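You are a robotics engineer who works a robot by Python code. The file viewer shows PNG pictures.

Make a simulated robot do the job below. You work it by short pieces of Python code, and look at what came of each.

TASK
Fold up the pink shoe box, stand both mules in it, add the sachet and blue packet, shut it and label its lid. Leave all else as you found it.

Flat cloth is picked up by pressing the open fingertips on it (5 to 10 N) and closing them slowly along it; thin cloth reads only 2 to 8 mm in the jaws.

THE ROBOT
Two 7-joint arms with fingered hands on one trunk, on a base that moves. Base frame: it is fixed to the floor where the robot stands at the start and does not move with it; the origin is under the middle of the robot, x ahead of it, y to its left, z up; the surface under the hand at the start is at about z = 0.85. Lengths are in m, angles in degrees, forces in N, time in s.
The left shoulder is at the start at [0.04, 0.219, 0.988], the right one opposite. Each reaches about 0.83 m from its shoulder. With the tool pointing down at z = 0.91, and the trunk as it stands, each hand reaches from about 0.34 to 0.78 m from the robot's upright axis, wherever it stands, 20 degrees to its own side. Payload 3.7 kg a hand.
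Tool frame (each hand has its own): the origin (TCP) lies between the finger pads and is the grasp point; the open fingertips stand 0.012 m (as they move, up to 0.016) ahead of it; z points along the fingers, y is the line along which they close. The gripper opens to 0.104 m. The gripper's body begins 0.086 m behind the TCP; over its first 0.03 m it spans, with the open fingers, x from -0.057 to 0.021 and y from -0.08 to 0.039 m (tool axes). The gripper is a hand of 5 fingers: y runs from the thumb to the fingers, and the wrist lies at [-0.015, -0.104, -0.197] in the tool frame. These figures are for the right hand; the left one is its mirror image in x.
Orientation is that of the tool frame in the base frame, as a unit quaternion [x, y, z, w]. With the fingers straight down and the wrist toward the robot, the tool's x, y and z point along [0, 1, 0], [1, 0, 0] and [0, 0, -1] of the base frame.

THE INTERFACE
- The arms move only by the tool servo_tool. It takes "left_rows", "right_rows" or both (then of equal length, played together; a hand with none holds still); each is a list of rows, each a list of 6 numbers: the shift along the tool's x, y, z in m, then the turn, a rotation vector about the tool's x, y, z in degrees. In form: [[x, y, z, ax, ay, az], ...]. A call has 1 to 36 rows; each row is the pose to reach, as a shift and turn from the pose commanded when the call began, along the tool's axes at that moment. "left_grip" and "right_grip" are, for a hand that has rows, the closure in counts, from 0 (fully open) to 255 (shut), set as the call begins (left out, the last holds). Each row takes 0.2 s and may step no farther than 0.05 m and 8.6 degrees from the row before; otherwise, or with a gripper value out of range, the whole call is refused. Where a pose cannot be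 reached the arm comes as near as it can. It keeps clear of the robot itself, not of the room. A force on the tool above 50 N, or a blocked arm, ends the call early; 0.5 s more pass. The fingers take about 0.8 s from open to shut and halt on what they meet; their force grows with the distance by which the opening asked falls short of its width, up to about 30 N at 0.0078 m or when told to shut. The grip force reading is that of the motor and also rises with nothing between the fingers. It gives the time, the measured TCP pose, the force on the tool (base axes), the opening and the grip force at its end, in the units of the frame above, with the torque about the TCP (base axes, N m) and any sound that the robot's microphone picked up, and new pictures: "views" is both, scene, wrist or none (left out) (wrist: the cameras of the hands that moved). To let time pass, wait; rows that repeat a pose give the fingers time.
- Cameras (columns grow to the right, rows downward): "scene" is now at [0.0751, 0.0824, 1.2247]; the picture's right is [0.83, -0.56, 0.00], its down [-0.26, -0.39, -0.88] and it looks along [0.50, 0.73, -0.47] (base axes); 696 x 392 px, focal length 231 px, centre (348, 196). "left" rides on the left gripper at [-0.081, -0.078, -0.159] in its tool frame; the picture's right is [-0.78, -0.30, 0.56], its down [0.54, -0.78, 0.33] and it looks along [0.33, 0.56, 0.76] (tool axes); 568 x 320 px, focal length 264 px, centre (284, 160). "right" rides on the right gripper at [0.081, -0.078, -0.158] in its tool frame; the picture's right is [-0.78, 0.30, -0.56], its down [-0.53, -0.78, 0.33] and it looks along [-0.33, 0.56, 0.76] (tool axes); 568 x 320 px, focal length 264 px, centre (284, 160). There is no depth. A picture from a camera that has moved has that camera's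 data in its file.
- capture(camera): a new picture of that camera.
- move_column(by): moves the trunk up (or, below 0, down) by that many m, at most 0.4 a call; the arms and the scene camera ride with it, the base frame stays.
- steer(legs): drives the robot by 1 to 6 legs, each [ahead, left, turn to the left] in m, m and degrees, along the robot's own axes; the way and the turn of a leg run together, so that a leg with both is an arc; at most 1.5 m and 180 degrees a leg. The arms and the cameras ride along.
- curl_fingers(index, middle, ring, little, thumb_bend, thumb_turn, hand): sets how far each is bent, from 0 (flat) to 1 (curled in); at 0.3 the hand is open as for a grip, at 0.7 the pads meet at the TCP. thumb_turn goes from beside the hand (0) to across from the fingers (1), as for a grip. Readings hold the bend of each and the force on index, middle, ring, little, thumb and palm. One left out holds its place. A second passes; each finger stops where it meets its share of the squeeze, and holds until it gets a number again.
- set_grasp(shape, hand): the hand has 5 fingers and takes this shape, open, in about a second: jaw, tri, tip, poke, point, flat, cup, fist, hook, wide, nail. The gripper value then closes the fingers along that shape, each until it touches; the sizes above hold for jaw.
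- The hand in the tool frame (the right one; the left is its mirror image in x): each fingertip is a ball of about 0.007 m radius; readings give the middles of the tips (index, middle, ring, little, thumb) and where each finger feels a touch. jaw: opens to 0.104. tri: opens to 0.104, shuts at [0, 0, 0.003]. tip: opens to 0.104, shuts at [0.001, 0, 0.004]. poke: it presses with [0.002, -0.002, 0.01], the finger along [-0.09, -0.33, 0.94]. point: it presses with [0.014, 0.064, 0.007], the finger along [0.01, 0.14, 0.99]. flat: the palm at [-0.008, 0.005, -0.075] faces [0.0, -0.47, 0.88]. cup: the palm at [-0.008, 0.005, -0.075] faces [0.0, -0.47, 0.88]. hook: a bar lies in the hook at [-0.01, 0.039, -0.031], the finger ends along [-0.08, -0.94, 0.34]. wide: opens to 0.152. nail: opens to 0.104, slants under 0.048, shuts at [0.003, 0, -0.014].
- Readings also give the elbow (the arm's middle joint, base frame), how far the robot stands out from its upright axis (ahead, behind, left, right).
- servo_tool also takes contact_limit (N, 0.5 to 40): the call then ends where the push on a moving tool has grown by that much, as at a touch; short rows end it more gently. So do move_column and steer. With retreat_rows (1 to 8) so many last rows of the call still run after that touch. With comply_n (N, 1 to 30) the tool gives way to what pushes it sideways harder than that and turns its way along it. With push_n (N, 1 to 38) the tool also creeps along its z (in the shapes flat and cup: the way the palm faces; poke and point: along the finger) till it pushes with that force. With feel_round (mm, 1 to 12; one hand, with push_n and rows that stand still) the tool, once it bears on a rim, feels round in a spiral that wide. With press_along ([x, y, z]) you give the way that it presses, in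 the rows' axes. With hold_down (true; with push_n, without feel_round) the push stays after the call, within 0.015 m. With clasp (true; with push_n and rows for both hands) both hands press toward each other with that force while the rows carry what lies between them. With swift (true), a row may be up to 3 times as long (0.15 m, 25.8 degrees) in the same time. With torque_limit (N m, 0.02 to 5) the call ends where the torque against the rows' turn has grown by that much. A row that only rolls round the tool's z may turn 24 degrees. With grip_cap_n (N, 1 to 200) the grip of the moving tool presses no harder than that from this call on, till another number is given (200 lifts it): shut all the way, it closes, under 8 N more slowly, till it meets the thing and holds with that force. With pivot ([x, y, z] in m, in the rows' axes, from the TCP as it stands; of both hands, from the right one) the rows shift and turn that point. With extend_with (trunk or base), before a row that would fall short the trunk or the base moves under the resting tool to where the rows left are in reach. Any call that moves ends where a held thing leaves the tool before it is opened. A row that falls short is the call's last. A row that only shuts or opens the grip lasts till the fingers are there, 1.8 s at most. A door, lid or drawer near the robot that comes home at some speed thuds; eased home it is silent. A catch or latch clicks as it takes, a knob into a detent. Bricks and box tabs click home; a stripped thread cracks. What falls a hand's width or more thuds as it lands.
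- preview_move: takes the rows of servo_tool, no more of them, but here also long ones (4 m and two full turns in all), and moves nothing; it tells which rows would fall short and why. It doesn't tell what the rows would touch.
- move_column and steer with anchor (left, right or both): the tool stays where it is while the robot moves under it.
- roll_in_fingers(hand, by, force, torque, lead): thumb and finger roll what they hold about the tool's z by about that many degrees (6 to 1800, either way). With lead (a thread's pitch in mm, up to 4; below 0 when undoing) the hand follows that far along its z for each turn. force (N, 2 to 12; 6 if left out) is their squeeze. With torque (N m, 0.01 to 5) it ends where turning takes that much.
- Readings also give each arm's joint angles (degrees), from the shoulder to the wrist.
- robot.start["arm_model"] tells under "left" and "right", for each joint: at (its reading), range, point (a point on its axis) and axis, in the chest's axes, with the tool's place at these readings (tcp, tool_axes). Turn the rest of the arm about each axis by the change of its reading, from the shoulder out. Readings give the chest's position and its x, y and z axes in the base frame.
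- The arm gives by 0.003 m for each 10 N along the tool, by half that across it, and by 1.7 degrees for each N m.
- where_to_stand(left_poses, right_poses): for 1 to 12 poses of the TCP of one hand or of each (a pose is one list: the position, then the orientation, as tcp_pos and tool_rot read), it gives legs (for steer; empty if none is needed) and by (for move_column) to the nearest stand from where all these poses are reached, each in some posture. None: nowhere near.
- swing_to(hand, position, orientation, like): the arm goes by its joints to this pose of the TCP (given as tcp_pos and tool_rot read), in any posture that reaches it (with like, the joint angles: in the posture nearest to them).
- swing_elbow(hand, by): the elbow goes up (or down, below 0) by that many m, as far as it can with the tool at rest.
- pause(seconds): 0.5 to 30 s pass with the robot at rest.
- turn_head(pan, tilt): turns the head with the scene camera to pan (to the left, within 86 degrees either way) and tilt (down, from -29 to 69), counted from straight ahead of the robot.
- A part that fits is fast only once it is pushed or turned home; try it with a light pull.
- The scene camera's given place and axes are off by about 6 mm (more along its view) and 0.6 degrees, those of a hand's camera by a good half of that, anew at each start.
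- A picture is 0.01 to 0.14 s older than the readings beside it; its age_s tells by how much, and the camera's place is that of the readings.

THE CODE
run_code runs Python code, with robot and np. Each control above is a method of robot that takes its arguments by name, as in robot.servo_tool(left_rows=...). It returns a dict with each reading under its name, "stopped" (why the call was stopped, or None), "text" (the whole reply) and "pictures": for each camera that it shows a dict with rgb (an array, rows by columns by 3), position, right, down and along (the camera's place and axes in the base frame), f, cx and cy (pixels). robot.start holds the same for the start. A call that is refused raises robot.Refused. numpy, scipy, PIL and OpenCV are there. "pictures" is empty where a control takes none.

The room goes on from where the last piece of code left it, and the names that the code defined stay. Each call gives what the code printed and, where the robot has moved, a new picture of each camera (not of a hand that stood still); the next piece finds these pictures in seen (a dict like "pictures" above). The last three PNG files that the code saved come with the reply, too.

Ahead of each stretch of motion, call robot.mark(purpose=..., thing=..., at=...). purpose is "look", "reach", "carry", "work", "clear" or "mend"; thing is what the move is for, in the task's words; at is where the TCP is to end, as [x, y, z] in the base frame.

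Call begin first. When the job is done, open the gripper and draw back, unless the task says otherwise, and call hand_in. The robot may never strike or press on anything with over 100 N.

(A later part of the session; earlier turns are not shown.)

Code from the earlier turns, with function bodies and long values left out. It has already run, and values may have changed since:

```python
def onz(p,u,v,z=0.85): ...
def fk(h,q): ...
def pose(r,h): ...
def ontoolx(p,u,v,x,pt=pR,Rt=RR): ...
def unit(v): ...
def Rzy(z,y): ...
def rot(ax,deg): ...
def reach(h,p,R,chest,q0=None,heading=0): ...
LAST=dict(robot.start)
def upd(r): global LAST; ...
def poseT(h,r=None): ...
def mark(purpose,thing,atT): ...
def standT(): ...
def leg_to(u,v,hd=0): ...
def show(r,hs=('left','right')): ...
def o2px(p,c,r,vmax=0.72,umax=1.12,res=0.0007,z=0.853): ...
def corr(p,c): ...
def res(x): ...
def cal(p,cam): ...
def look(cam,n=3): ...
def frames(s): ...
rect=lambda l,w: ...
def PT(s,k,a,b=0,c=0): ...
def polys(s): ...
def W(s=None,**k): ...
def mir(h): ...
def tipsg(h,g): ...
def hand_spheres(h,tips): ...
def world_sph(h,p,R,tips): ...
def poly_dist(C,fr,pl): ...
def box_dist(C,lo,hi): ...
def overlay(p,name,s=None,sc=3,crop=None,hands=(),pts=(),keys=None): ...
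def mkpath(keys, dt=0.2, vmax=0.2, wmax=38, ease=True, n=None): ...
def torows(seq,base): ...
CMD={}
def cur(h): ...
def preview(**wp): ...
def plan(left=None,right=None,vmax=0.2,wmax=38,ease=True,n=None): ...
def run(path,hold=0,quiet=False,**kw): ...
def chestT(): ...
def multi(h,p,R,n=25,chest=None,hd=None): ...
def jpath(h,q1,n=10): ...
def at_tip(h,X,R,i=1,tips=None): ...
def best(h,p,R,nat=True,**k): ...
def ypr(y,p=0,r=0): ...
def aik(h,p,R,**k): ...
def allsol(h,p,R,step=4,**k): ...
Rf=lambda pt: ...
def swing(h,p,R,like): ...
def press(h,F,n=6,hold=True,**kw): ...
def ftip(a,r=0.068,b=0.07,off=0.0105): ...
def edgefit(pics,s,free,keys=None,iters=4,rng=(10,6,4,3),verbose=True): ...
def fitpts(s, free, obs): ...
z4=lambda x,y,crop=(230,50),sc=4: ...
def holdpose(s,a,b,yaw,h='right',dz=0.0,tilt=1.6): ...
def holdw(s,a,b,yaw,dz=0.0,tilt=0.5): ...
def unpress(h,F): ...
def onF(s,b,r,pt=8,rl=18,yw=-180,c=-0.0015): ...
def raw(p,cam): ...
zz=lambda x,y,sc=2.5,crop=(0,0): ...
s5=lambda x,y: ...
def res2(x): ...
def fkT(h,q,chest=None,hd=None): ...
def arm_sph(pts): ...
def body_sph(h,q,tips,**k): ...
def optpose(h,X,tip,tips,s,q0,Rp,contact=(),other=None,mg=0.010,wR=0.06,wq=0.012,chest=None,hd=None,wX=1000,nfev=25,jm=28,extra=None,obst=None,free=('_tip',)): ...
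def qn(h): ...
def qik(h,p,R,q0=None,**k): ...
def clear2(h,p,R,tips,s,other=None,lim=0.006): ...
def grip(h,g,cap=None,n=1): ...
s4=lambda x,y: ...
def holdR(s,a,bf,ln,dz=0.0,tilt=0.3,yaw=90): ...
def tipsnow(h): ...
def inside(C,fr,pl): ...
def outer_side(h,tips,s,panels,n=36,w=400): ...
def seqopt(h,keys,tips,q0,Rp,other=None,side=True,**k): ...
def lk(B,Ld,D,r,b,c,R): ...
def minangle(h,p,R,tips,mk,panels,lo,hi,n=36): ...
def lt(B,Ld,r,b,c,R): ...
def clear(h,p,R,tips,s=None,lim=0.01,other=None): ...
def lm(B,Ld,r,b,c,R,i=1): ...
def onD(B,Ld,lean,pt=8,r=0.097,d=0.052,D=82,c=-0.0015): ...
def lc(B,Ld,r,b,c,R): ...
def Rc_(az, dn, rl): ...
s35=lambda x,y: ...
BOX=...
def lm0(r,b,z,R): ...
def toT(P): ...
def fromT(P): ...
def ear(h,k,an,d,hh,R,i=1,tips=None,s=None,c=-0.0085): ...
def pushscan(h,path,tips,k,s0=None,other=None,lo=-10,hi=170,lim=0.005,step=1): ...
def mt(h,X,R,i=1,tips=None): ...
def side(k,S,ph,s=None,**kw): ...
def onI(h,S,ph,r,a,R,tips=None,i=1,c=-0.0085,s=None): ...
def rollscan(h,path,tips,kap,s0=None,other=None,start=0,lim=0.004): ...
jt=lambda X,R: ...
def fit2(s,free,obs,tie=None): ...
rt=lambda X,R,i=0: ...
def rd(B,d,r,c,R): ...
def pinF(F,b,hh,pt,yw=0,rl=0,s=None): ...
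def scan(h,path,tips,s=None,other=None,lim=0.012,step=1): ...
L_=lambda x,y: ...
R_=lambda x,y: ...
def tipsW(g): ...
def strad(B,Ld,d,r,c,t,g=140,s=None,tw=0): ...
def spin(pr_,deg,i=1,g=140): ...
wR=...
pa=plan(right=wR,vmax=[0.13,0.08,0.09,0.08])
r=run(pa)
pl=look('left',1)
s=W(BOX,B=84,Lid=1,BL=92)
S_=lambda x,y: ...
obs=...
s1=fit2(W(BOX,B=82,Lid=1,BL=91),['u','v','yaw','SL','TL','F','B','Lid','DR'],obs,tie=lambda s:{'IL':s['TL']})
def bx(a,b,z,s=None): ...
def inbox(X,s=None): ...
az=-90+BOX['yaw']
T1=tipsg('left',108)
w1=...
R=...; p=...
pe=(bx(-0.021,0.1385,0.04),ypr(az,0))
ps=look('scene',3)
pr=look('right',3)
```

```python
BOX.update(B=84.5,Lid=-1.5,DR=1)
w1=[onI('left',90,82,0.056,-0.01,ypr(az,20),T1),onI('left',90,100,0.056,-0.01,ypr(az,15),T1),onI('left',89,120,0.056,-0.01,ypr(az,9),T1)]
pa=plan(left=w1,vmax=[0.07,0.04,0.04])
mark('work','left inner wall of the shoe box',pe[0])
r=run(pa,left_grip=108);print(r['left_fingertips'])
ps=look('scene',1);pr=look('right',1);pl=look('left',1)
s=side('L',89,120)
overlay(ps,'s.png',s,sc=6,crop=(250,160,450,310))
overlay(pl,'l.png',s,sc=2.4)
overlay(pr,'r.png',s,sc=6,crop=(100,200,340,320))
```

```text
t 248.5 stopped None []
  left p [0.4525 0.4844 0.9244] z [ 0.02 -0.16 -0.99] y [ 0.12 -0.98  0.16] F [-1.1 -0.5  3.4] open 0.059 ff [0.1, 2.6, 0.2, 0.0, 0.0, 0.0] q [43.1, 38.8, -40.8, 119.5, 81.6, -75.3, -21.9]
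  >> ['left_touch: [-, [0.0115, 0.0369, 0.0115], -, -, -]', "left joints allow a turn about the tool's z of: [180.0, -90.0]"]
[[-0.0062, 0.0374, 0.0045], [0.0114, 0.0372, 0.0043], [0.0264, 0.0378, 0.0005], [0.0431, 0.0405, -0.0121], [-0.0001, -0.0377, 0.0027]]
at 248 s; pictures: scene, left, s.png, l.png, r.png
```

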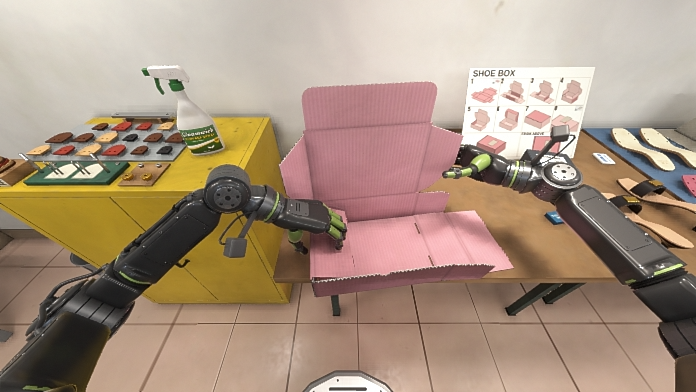

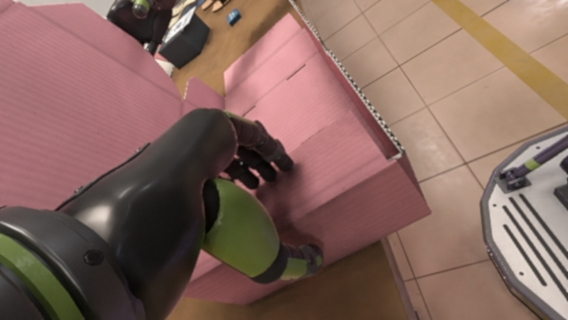

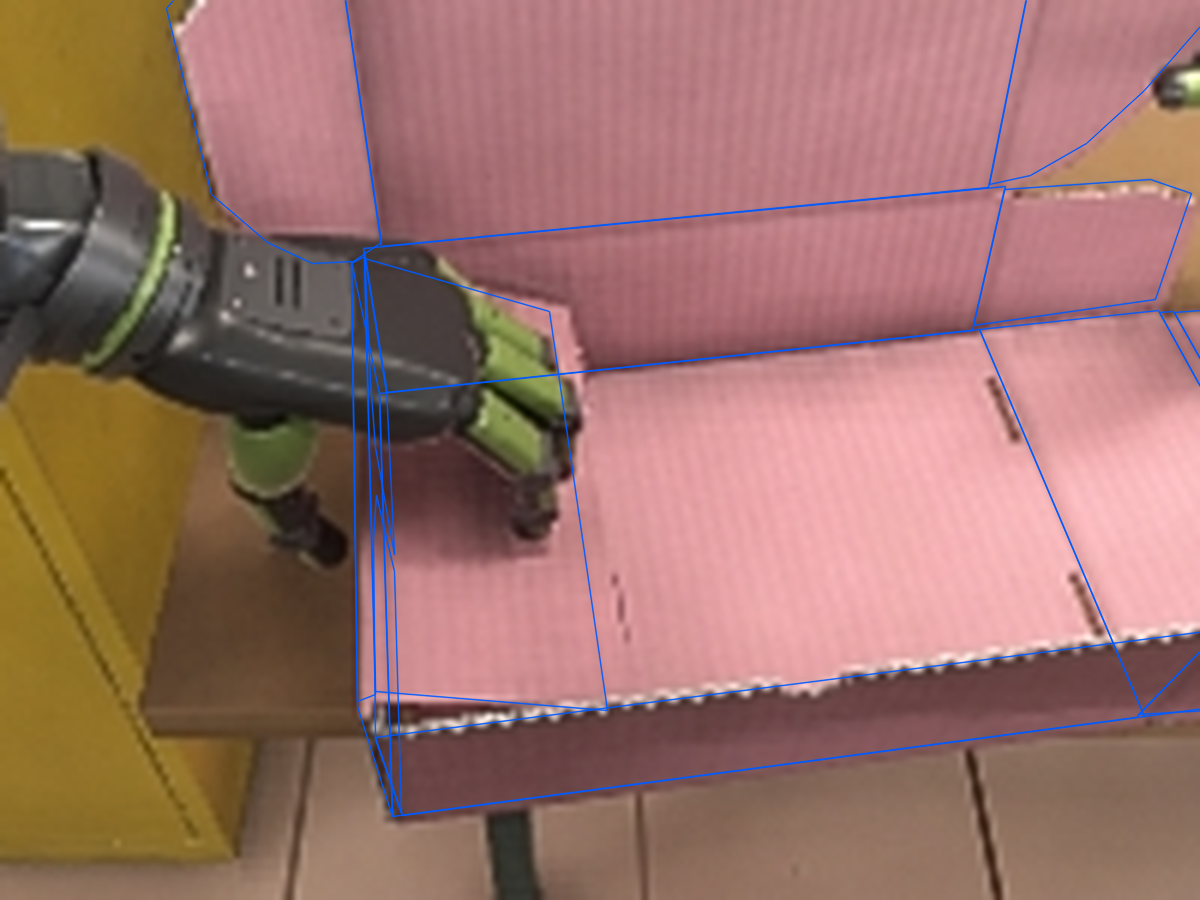

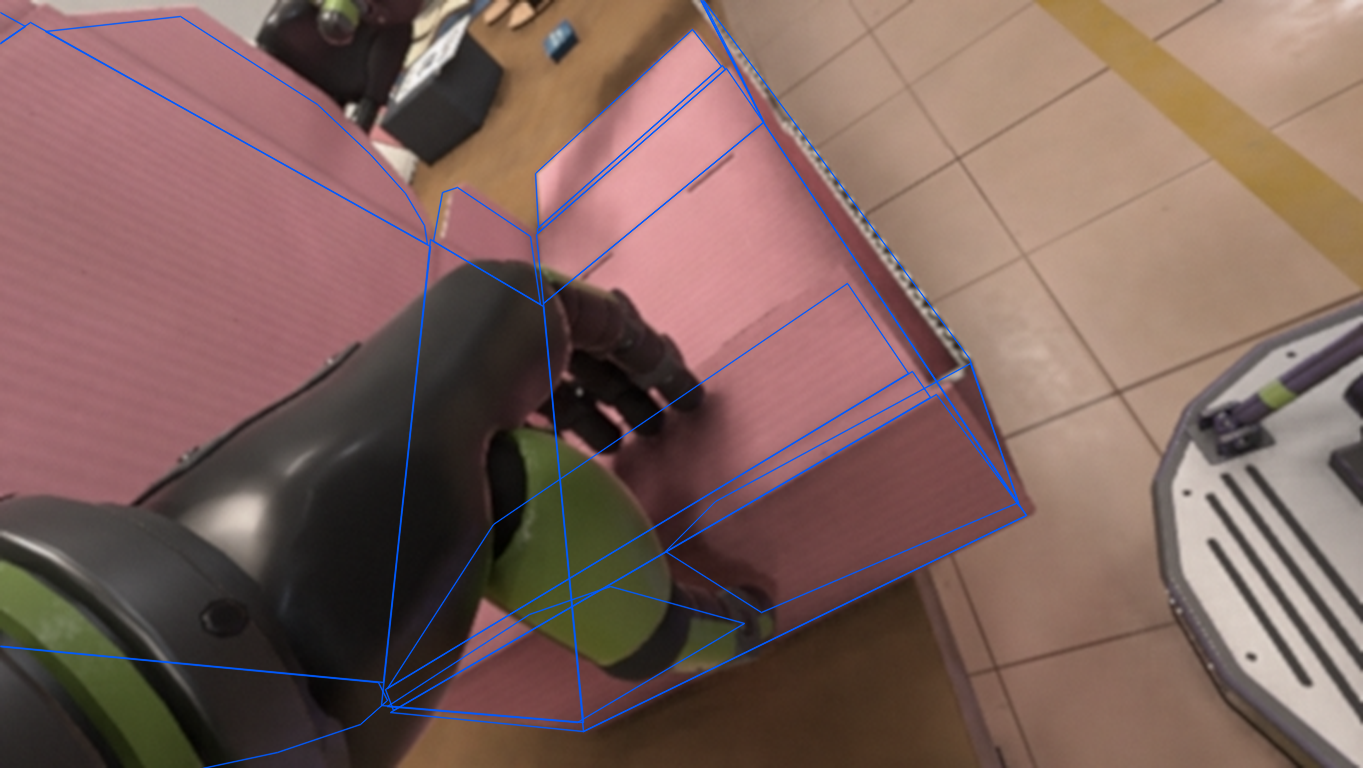

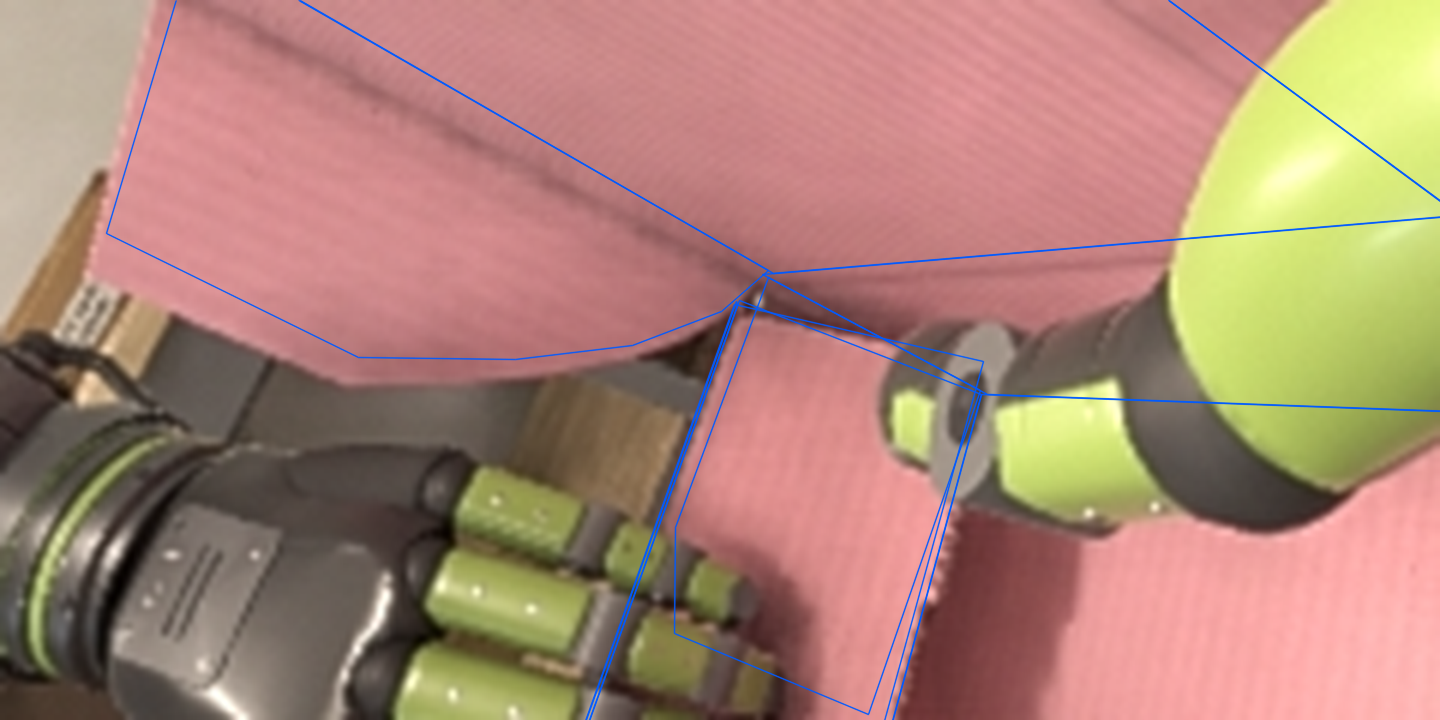

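```python
def stepP(h,g,z,pt,bt=0.1525,a=-0.021,tf=None):
    sg=1 if h=='left' else -1;T_=tipsg(h,g) if tf is None else tf(g)
    R=ypr(-90*sg+BOX['yaw'],pt);X=bx(a,sg*bt,z);return (X-R@T_[4],R)
for g,z,pt in((140,0.052,3),(190,0.038,0)):
    P=stepP('left',g,z,pt);print([inbox(P[0]+P[1]@t).round(3) for t in tipsg('left',g)[[1,4]]])
    r=run(plan(left=[P],n=3),left_grip=g)
r=run(plan(left=[(bx(-0.021,0.139,0.039),ypr(az,0))],n=3),hold=3,left_grip=255,grip_cap_n=14)
print(r['left_fingertips']);print([l for l in r['text'].split('\n') if 'sound' in l or 'click' in l or 'heard' in l])
ps=look('scene',1);pr=look('right',1);pl=look('left',1)
s=side('L',90,180)
overlay(ps,'s.png',s,sc=6,crop=(250,160,450,310))
overlay(pl,'l.png',s,sc=2.4)
overlay(pr,'r.png',None,sc=6,crop=(100,200,340,320))
```

```text
[array([-0.01 ,  0.091,  0.054]), array([-0.021,  0.152,  0.052])]
t 249.6 stopped None []
  left p [0.4518 0.4849 0.9086] z [-0.   -0.05 -1.  ] y [ 0.13 -0.99  0.05] F [-1.   1.8  3.2] open 0.0453 ff [2.4, 0.6, 0.5, 0.0, 3.9, 0.1] q [45.9, 36.7, -44.9, 118.3, 77.9, -79.5, -19.0]
  >> ['left_touch: [[-0.0059, 0.0255, 0.0065], [0.0134, 0.0277, 0.0094], [0.0267, 0.022, 0.0045], -, [-0.0003, -0.0233, 0.0025]]', "left joints allow a turn about the tool's z of: [180.0, -80.0]"]
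[array([-0.01 ,  0.111,  0.037]), array([-0.021,  0.152,  0.038])]
t 251.0 stopped None []
  left p [0.4504 0.495  0.8946] z [ 0. -0. -1.] y [ 0.13 -0.99  0.  ] F [0.1 3.  5.3] open 0.0302 ff [6.2, 0.7, 0.1, 0.0, 8.8, 0.0] q [45.4, 37.6, -46.3, 118.3, 76.1, -80.2, -19.4]
  >> ['left_touch: [[-0.0062, 0.0145, 0.0038], [0.0112, 0.0146, 0.0041], -, -, [-0.0008, -0.0103, 0.001]]', "left joints allow a turn about the tool's z of: [180.0, -80.0]"]
  [left off target by 0.0043 m, 0.4 deg]
t 252.3 stopped None []
  left p [0.4496 0.5011 0.8951] z [-0.   -0.01 -1.  ] y [ 0.12 -0.99  0.01] F [ 1.1 -4.5  8.5] open 0.025 ff [9.7, 3.1, 1.6, 0.0, 9.4, 0.1] q [44.9, 38.7, -45.7, 118.4, 77.4, -79.9, -20.4]
  >> ['left_mean force: [2.17, -3.44, 9.54]', 'left_touch: [[-0.0059, 0.0152, 0.0057], [0.0117, 0.0149, 0.0052], [0.0269, 0.014, 0.0007], -, [-0.0006, -0.0086, 0.0019]]', 'right_mean force: [-0.11, 0.12, 0.07]', "left joints allow a turn about the tool's z of: [180.0, -80.0]"]
[[-0.0061, 0.0196, 0.0046], [0.0107, 0.0197, 0.0033], [0.0276, 0.019, 0.0007], [0.0417, 0.0175, -0.0121], [-0.0012, -0.0134, 0.0019]]
[]
at 252 s; pictures: scene, left, s.png, l.png, r.png
```

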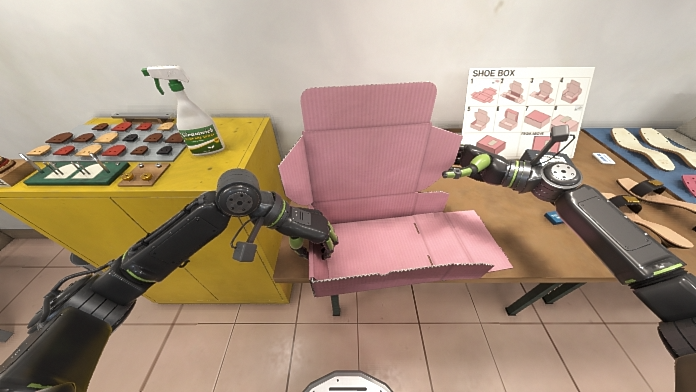

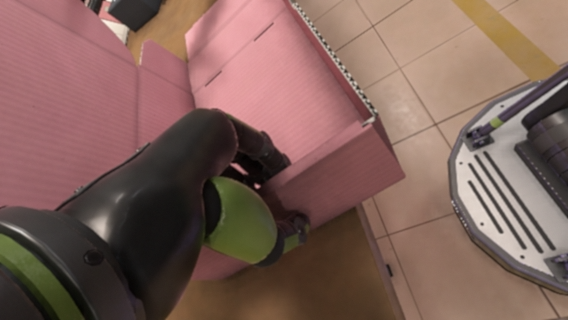

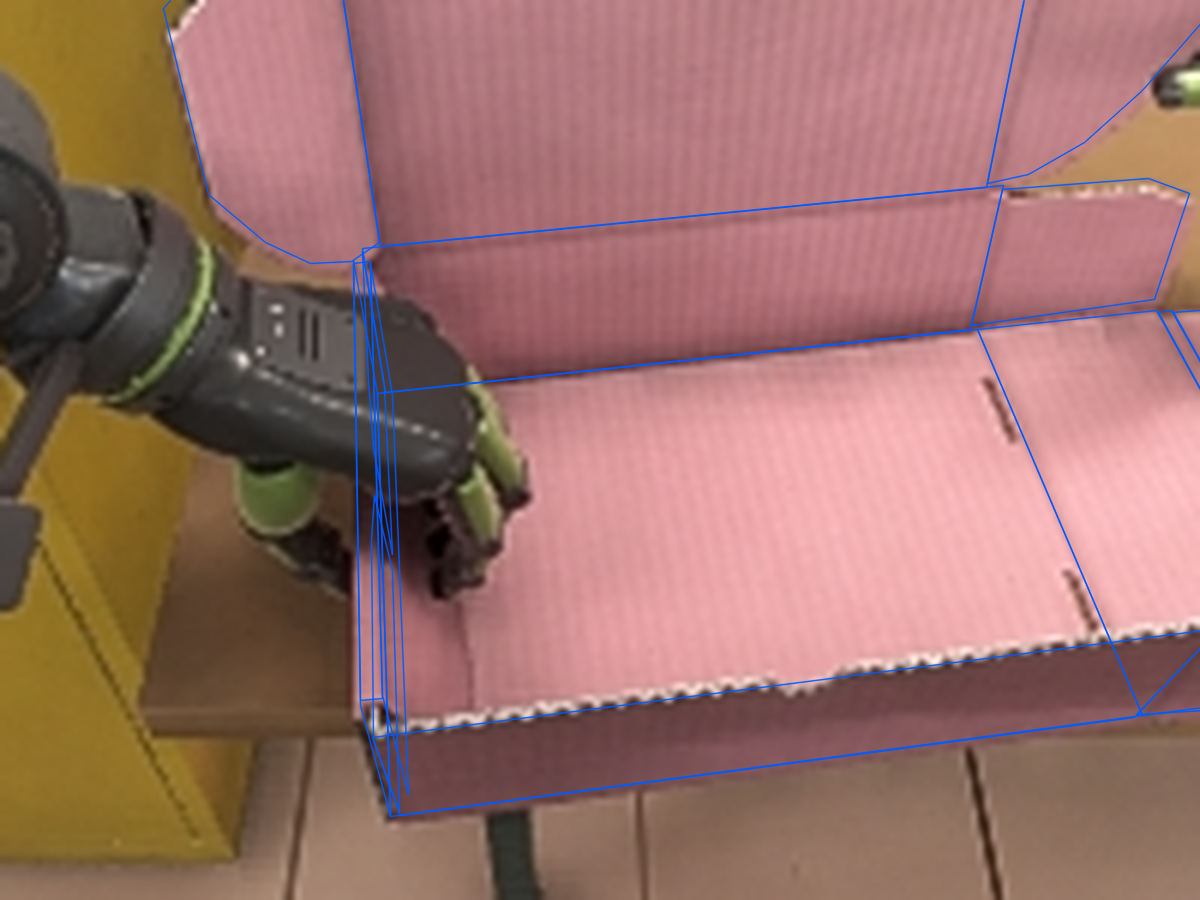

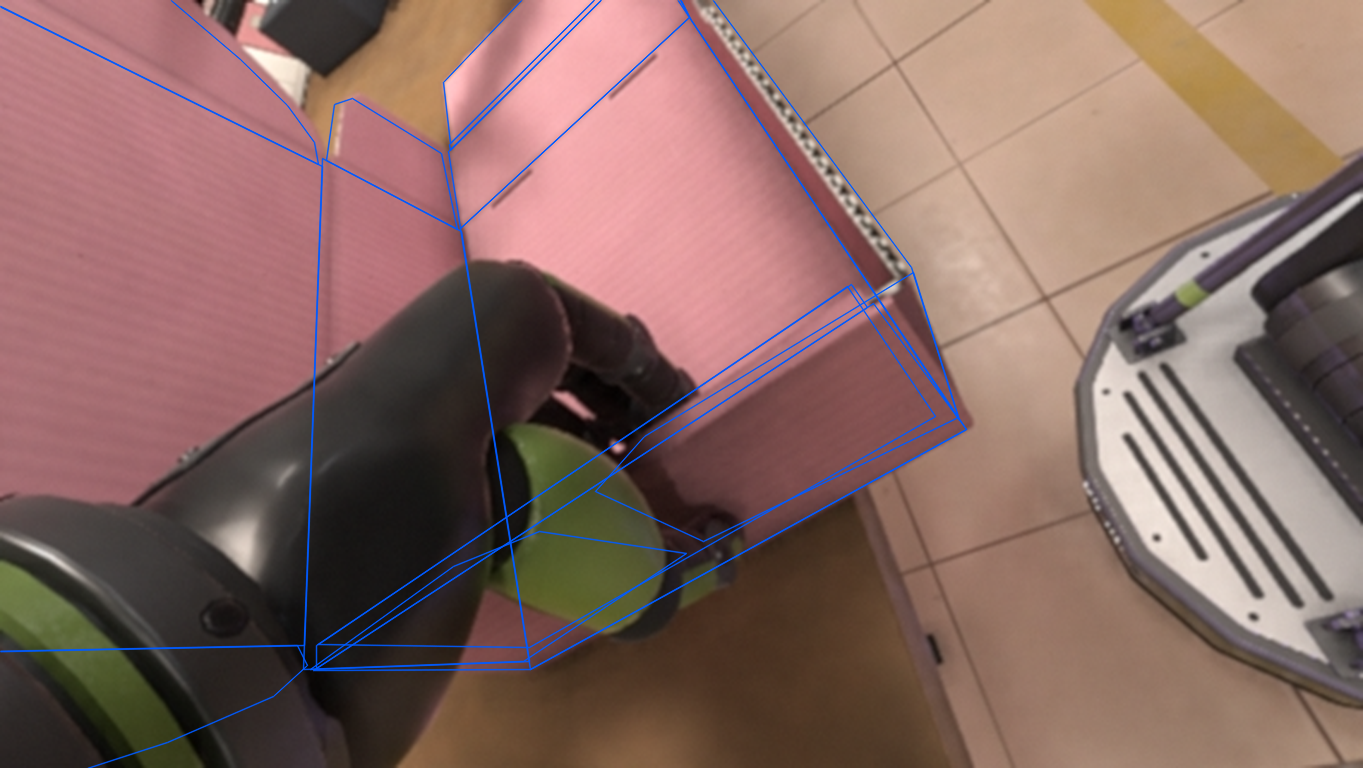

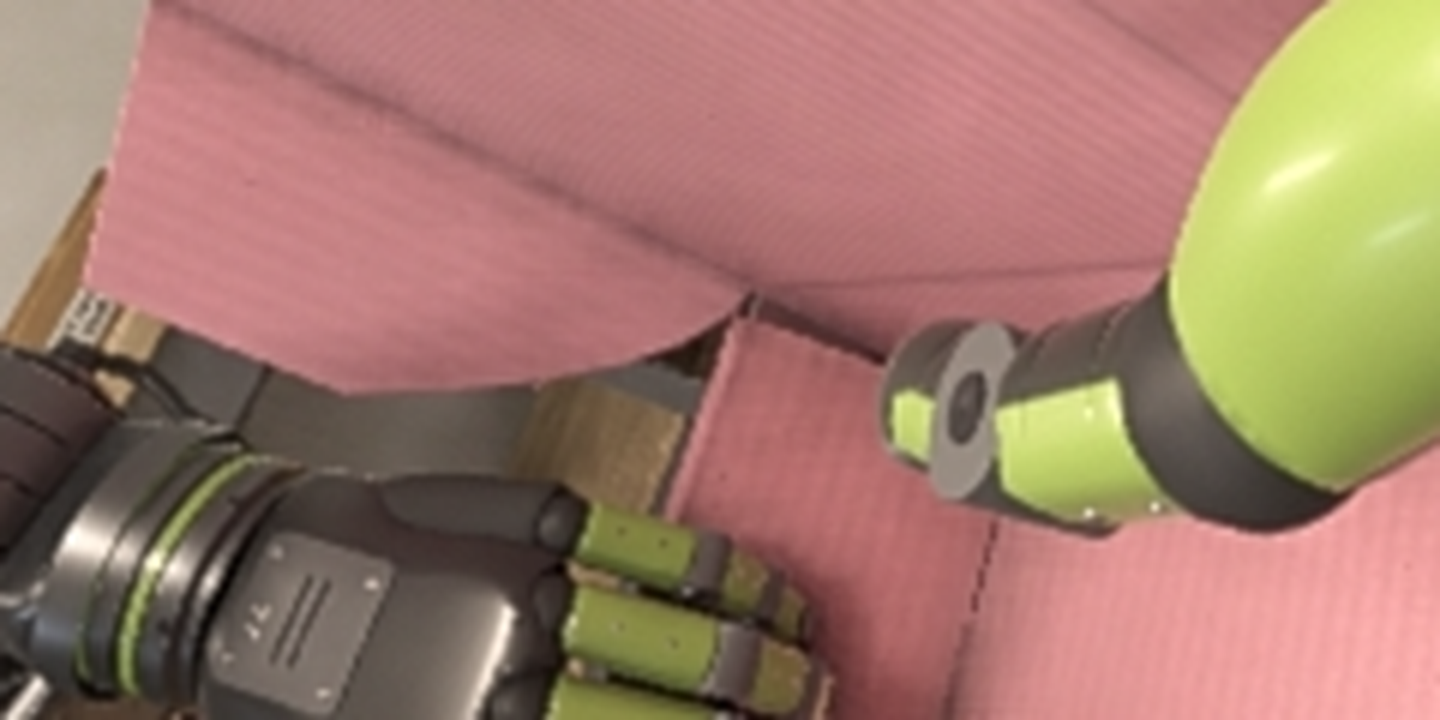

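```python
CMD['left']=(bx(-0.021,0.139,0.039),ypr(az,0))
r=run(plan(left=[(bx(-0.021,0.138,0.0435),ypr(az,0))],n=2),hold=4,left_grip=255,grip_cap_n=26)
print(r['left_fingertips']);print(r['text'][-900:])
ps=look('scene',1);pr=look('right',1);pl=look('left',1)
overlay(ps,'s.png',None,sc=6,crop=(250,160,450,310))
overlay(pl,'l.png',None,sc=4,crop=(190,60,430,300))
overlay(pr,'r.png',None,sc=6,crop=(100,200,340,320))
```

```text
t 253.6 stopped None []
  left p [0.4503 0.4996 0.8974] z [-0.01  0.   -1.  ] y [ 0.12 -0.99 -0.  ] F [-0.1 -1.1  3.6] open 0.0206 ff [13.2, 6.0, 2.7, 0.1, 21.5, 0.1] q [45.3, 38.5, -45.8, 118.4, 77.4, -80.4, -20.1]
  >> ['left_mean force: [0.2, -0.97, 3.52]', 'left_touch: [[-0.0045, 0.0138, 0.0056], [0.0109, 0.0145, 0.0043], [0.0276, 0.0128, 0.0015], -, [-0.0011, -0.0089, 0.0021]]', 'right_mean force: [0.12, -0.09, -0.2]', "left joints allow a turn about the tool's z of: [180.0, -80.0]"]
[[-0.005, 0.0176, 0.0043], [0.0113, 0.0171, 0.003], [0.0273, 0.0182, -0.0003], [0.0417, 0.0154, -0.0118], [-0.0012, -0.0134, 0.0019]]
0.631, 0.293, -0.615]
right_contact_force: [-0.2, 0.0, -0.7]
right_mean force: [0.12, -0.09, -0.2]
right_torque: [-0.01, 0.01, 0.03]
right_opening: 0.0681
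right_finger_force: 0.0
right_shape: wide
right_bend: [0.44, 0.43, 0.44, 0.44, 0.44, 0.99]
right_finger forces: [0.0, 0.0, 0.0, 0.1, 0.0, 0.0]
right_fingertips: [[0.006, 0.0415, 0.0038], [-0.0111, 0.0419, 0.0036], [-0.0275, 0.0423, 0.0], [-0.042, 0.0441, -0.0131], [0.0, -0.0422, 0.003]]
right_joint angles: [39.0, 56.8, -34.0, 87.8, 138.1, -48.2, 18.4]
right_elbow: [0.2348, 0.0548, 1.0183]
left joints allow a turn about the tool's z of: [180.0, -80.0]
trunk travel left (down, up): [-0.387, 0.084]
robot x, y, heading: [-0.1189, 0.4192, 24.8]
stands out: [0.602, 0.352, 0.48, 0.552]
chest position: [-0.1167, 0.4173, 1.1504]
chest axes: [[0.9077, 0.4196, -0.0015], [-0.4196, 0.9077, 0.001], [0.0018, -0.0003, 1.0]]
head pan, tilt: [0.0, 44.9]
at 254 s; pictures: scene, left, s.png, l.png, r.png
```

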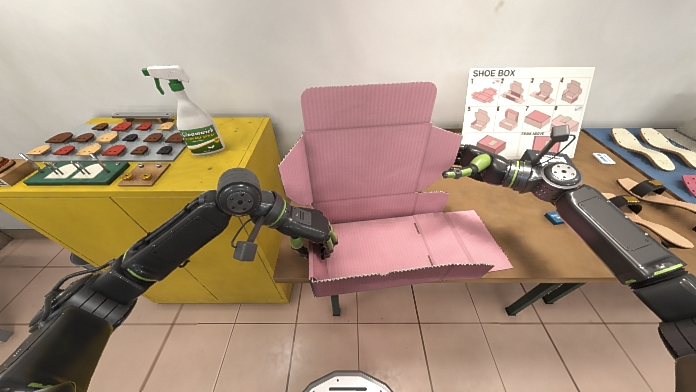

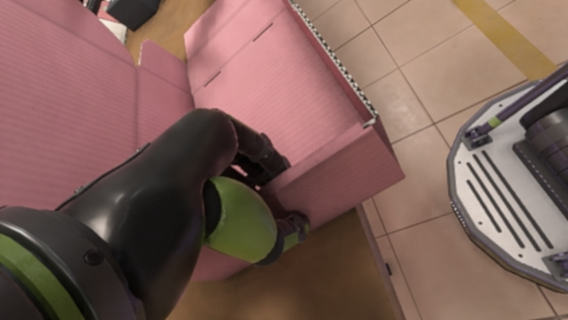

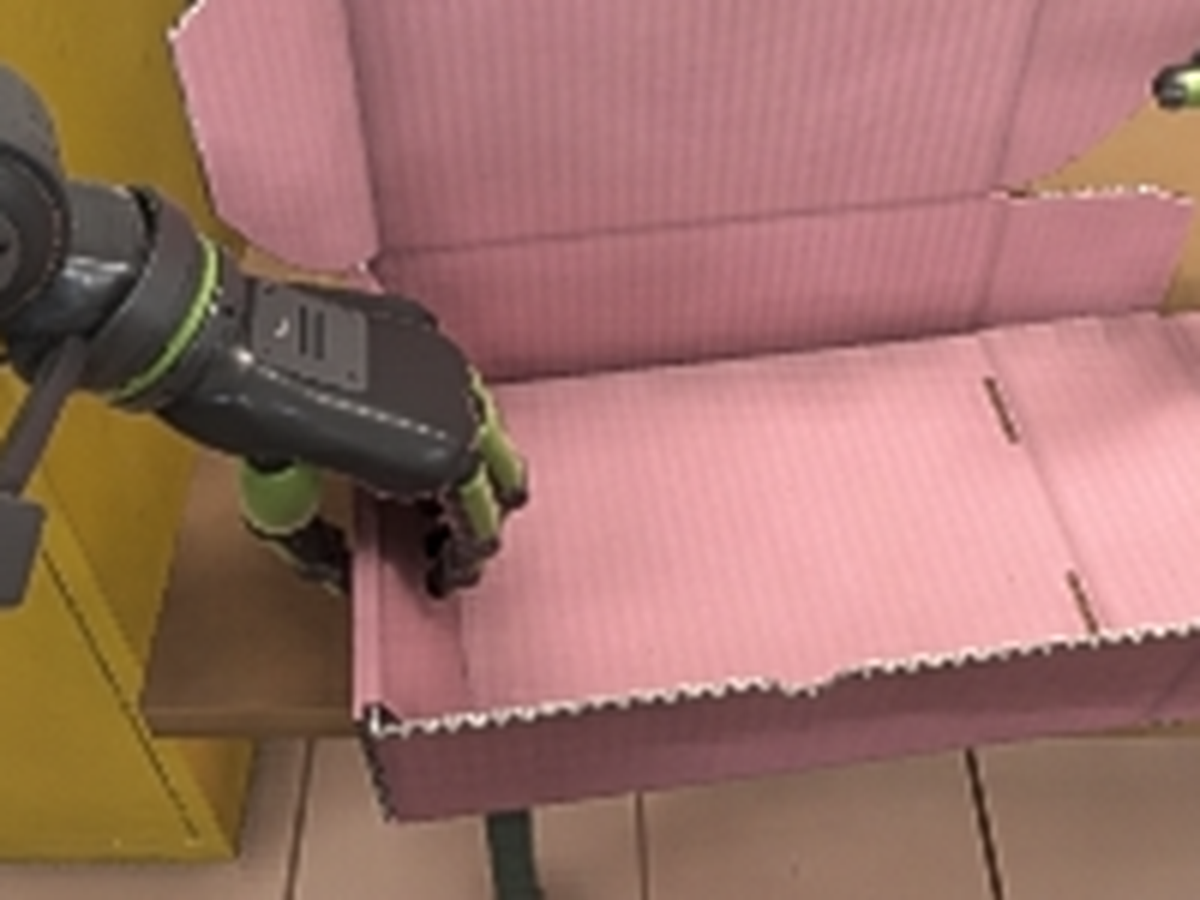

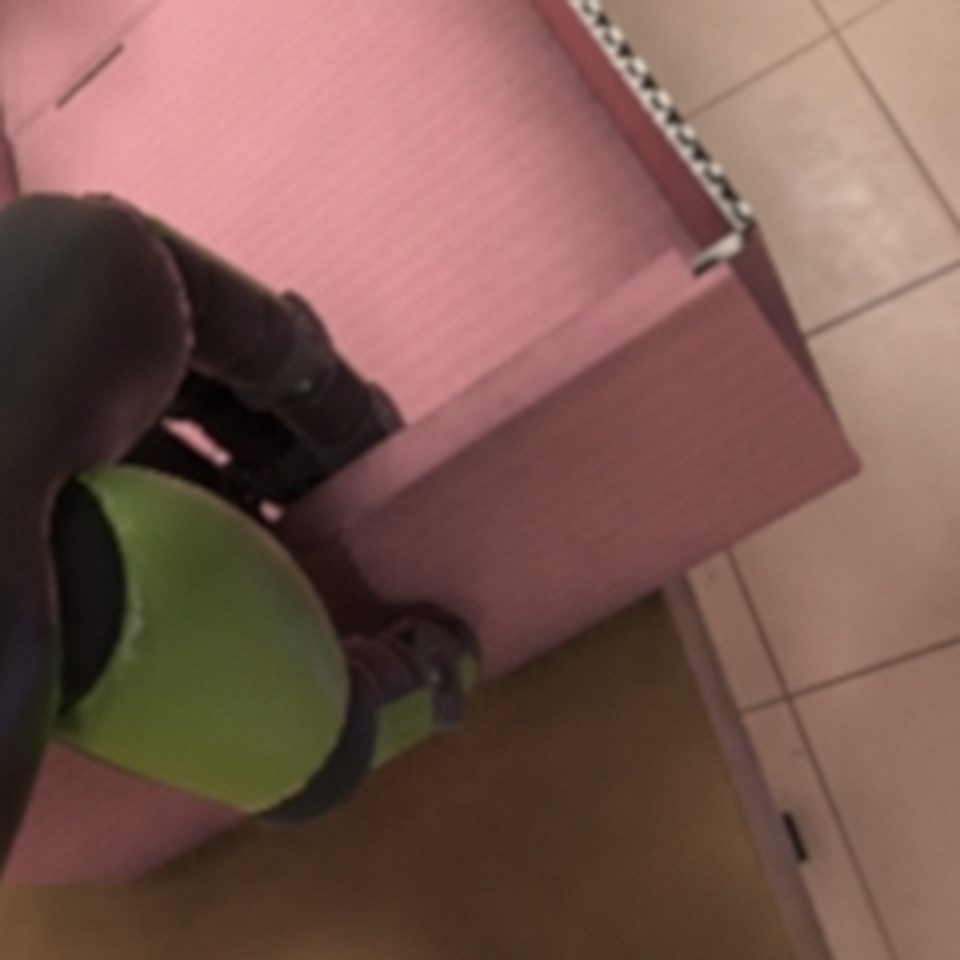

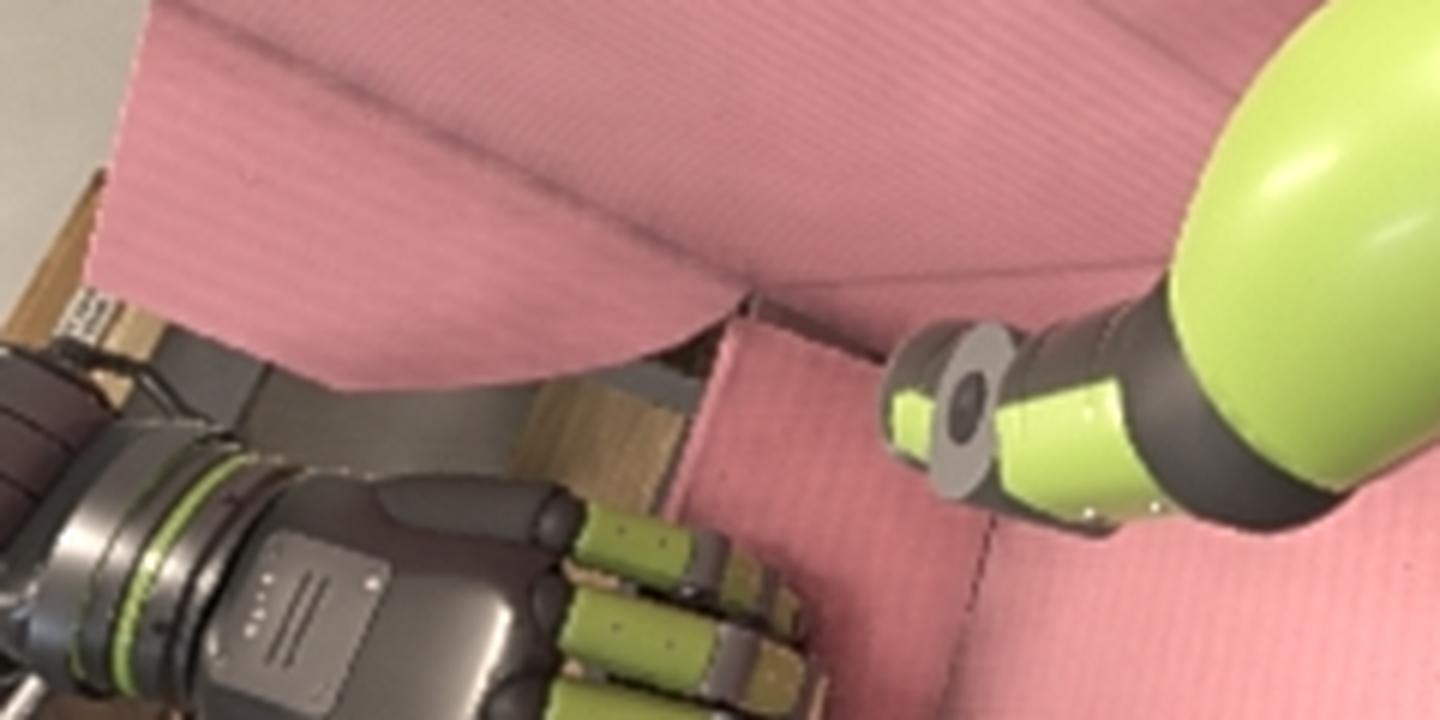

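```python
ps=look('scene',4);pr=look('right',4);pl=look('left',4)
def onb(p,px,z):
    return inbox(toT(onz(p,px[0],px[1],BOX['z']+z))).round(4)
for x,y in((462,600),(467,685)):print('scene foot',onb(ps,zz(x,y,6,(250,160)),0.002))
for x,y in((988,530),(968,615),(945,710)):print('R foot',onb(pr,zz(x,y,6,(100,200)),0.002))
for x,y in((355,550),(378,550),(357,700),(381,700)):print('scene top',onb(ps,zz(x,y,6,(250,160)),0.091))
for x,y in((677,250),(730,268),(350,525),(300,495)):print('L top',onb(pl,zz(x,y,4,(190,60)),0.091))
overlay(ps,'s.png',None,sc=14,crop=(295,225,360,300))
overlay(pr,'r.png',None,sc=12,crop=(195,235,295,320))
overlay(pl,'l.png',None,sc=12,crop=(330,90,420,185))
p,R=poseT('left');print([inbox(p+R@np.array(t)).round(4) for t in LAST['left_fingertips']])
```

```text
scene foot [-0.0147  0.1114  0.002 ]
scene foot [-0.0511  0.1119  0.002 ]
R foot [0.0581 0.1157 0.002 ]
R foot [0.0353 0.1146 0.002 ]
R foot [0.0112 0.1138 0.002 ]
scene top [-0.0412  0.1437  0.091 ]
scene top [-0.0422  0.1359  0.091 ]
scene top [-0.0954  0.1437  0.091 ]
scene top [-0.0964  0.1362  0.091 ]
L top [-0.094   0.1411  0.091 ]
L top [-0.0979  0.1474  0.091 ]
L top [-0.0395  0.1489  0.091 ]
L top [-0.0335  0.1403  0.091 ]
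[array([-0.026 ,  0.1174,  0.0406]), array([-0.0097,  0.1178,  0.0418]), array([0.0063, 0.1166, 0.045 ]), array([0.0208, 0.1193, 0.0564]), array([-0.022 ,  0.1484,  0.043 ])]
at 254 s; pictures: s.png, r.png, l.png
```

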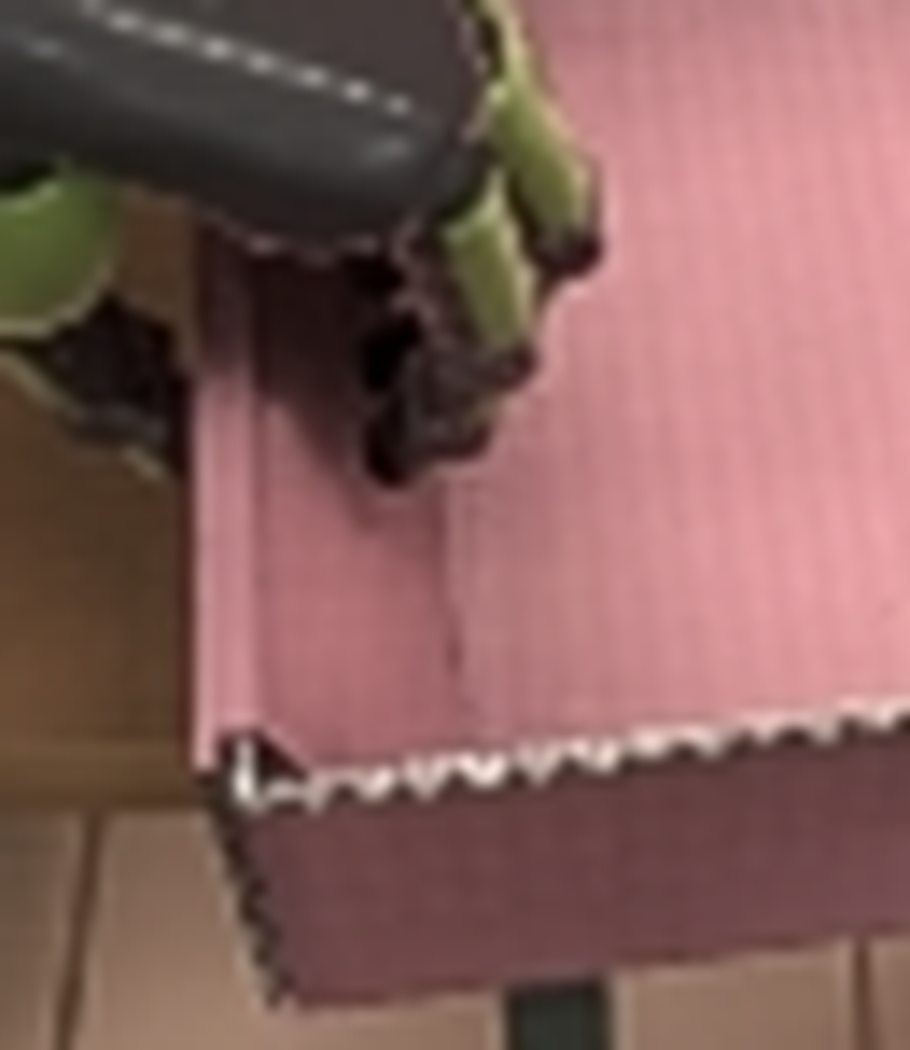

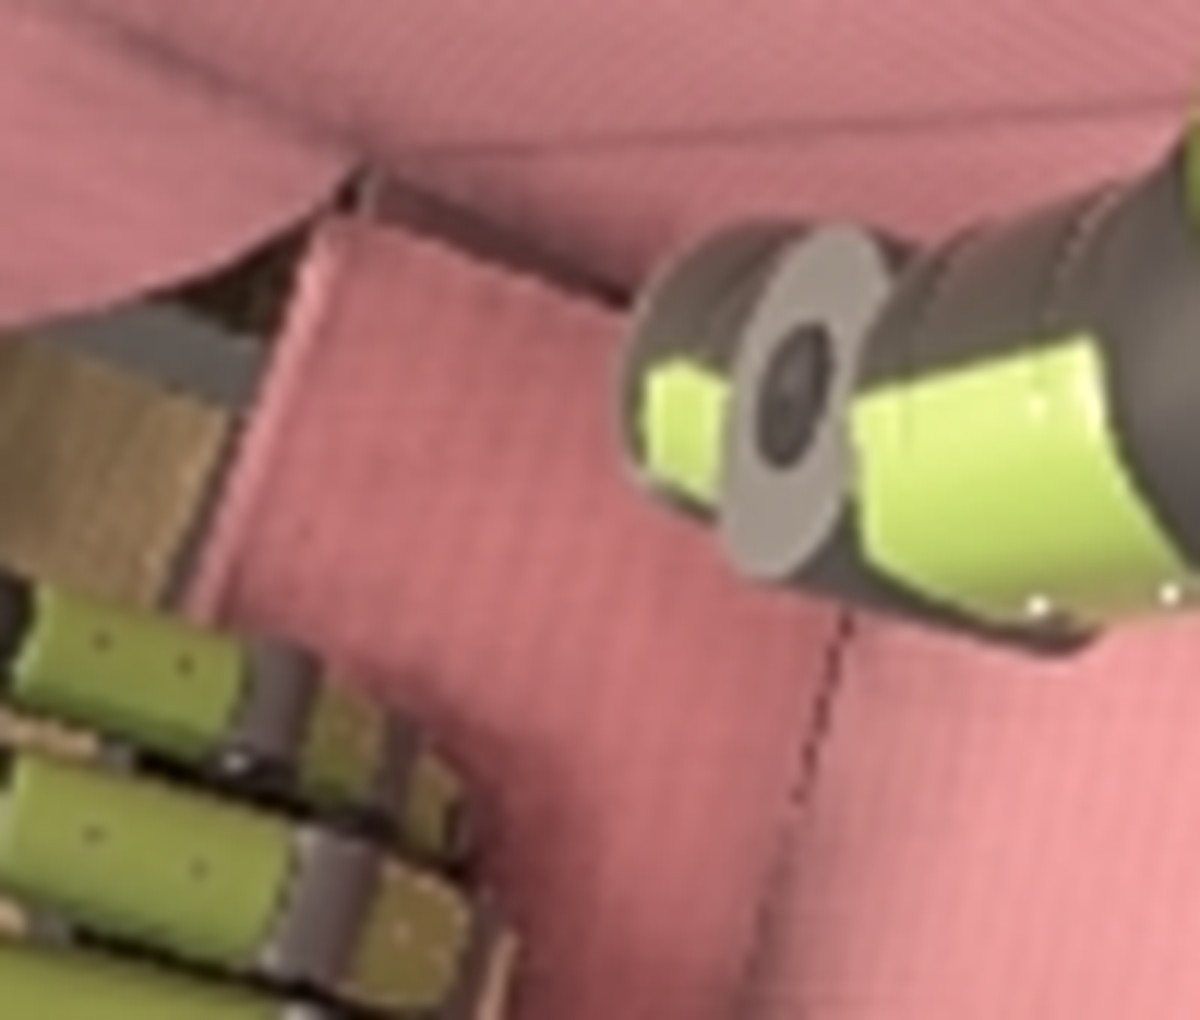

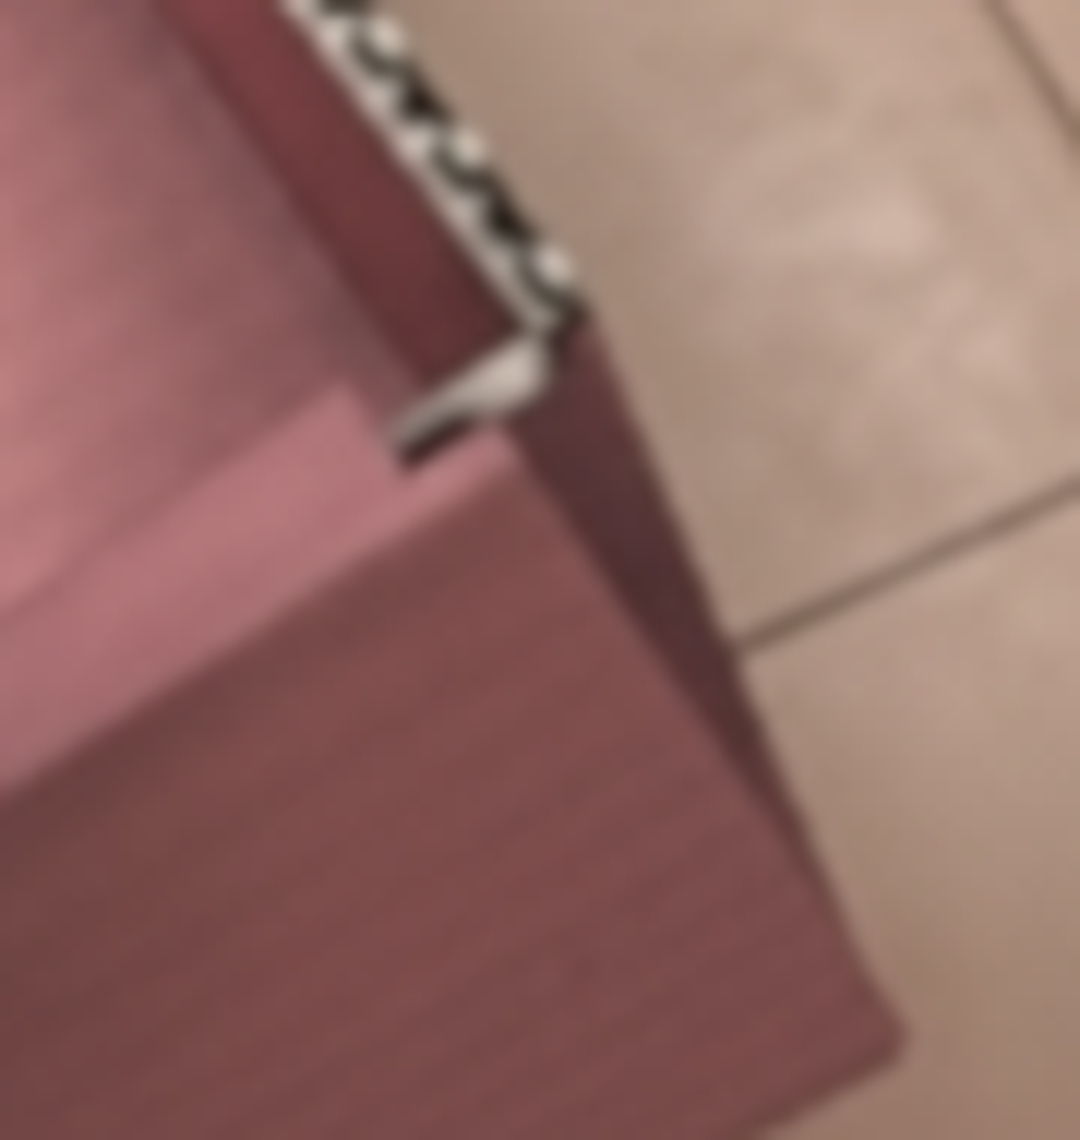

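```python
p,R=cur('left');Xt=p+R@np.array([-0.001,-0.009,0.002])
R2=ypr(az,13);p2=Xt-R2@np.array([-0.001,-0.009,0.002])+[0,0,0.0008]
r=run(plan(left=[(p2,R2)],n=5),hold=3,left_grip=255,grip_cap_n=30)
print(r['left_fingertips'],r['left_opening']);print([k for k in r if k not in LAST or 'sound' in k or 'heard' in k])
ps=look('scene',2);pr=look('right',2);pl=look('left',2)
overlay(ps,'s.png',None,sc=6,crop=(250,160,450,310))
overlay(pl,'l.png',None,sc=4,crop=(190,60,430,300))
overlay(pr,'r.png',None,sc=6,crop=(100,200,340,320))
```

```text
t 256.1 stopped None []
  left p [0.4472 0.503  0.8997] z [ 0.02 -0.22 -0.98] y [ 0.12 -0.97  0.22] F [-0.7 -1.3  1.1] open 0.0126 ff [13.6, 6.3, 1.7, 1.6, 23.2, 0.0] q [35.8, 43.6, -38.4, 119.4, 85.0, -69.1, -29.9]
  >> ['left_mean force: [-0.15, -0.13, 0.02]', 'left_touch: [[-0.0048, 0.0082, 0.0018], [0.0106, 0.0084, 0.0011], [0.0269, 0.0087, -0.0029], [0.043, 0.0097, -0.0127], [-0.0001, -0.0012, 0.0006]]', 'right_mean force: [0.67, 0.05, 0.02]', 'right_touch: [-, -, -, [-0.0436, 0.0287, -0.0378], -]', "left joints allow a turn about the tool's z of: [170.0, -100.0]"]
[[-0.0044, 0.0123, 0.0026], [0.0106, 0.0122, 0.0025], [0.0265, 0.0124, -0.0022], [0.042, 0.0155, -0.0118], [0.0003, -0.0051, -0.0003]] 0.0126
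[]
at 256 s; pictures: scene, left, s.png, l.png, r.png
```

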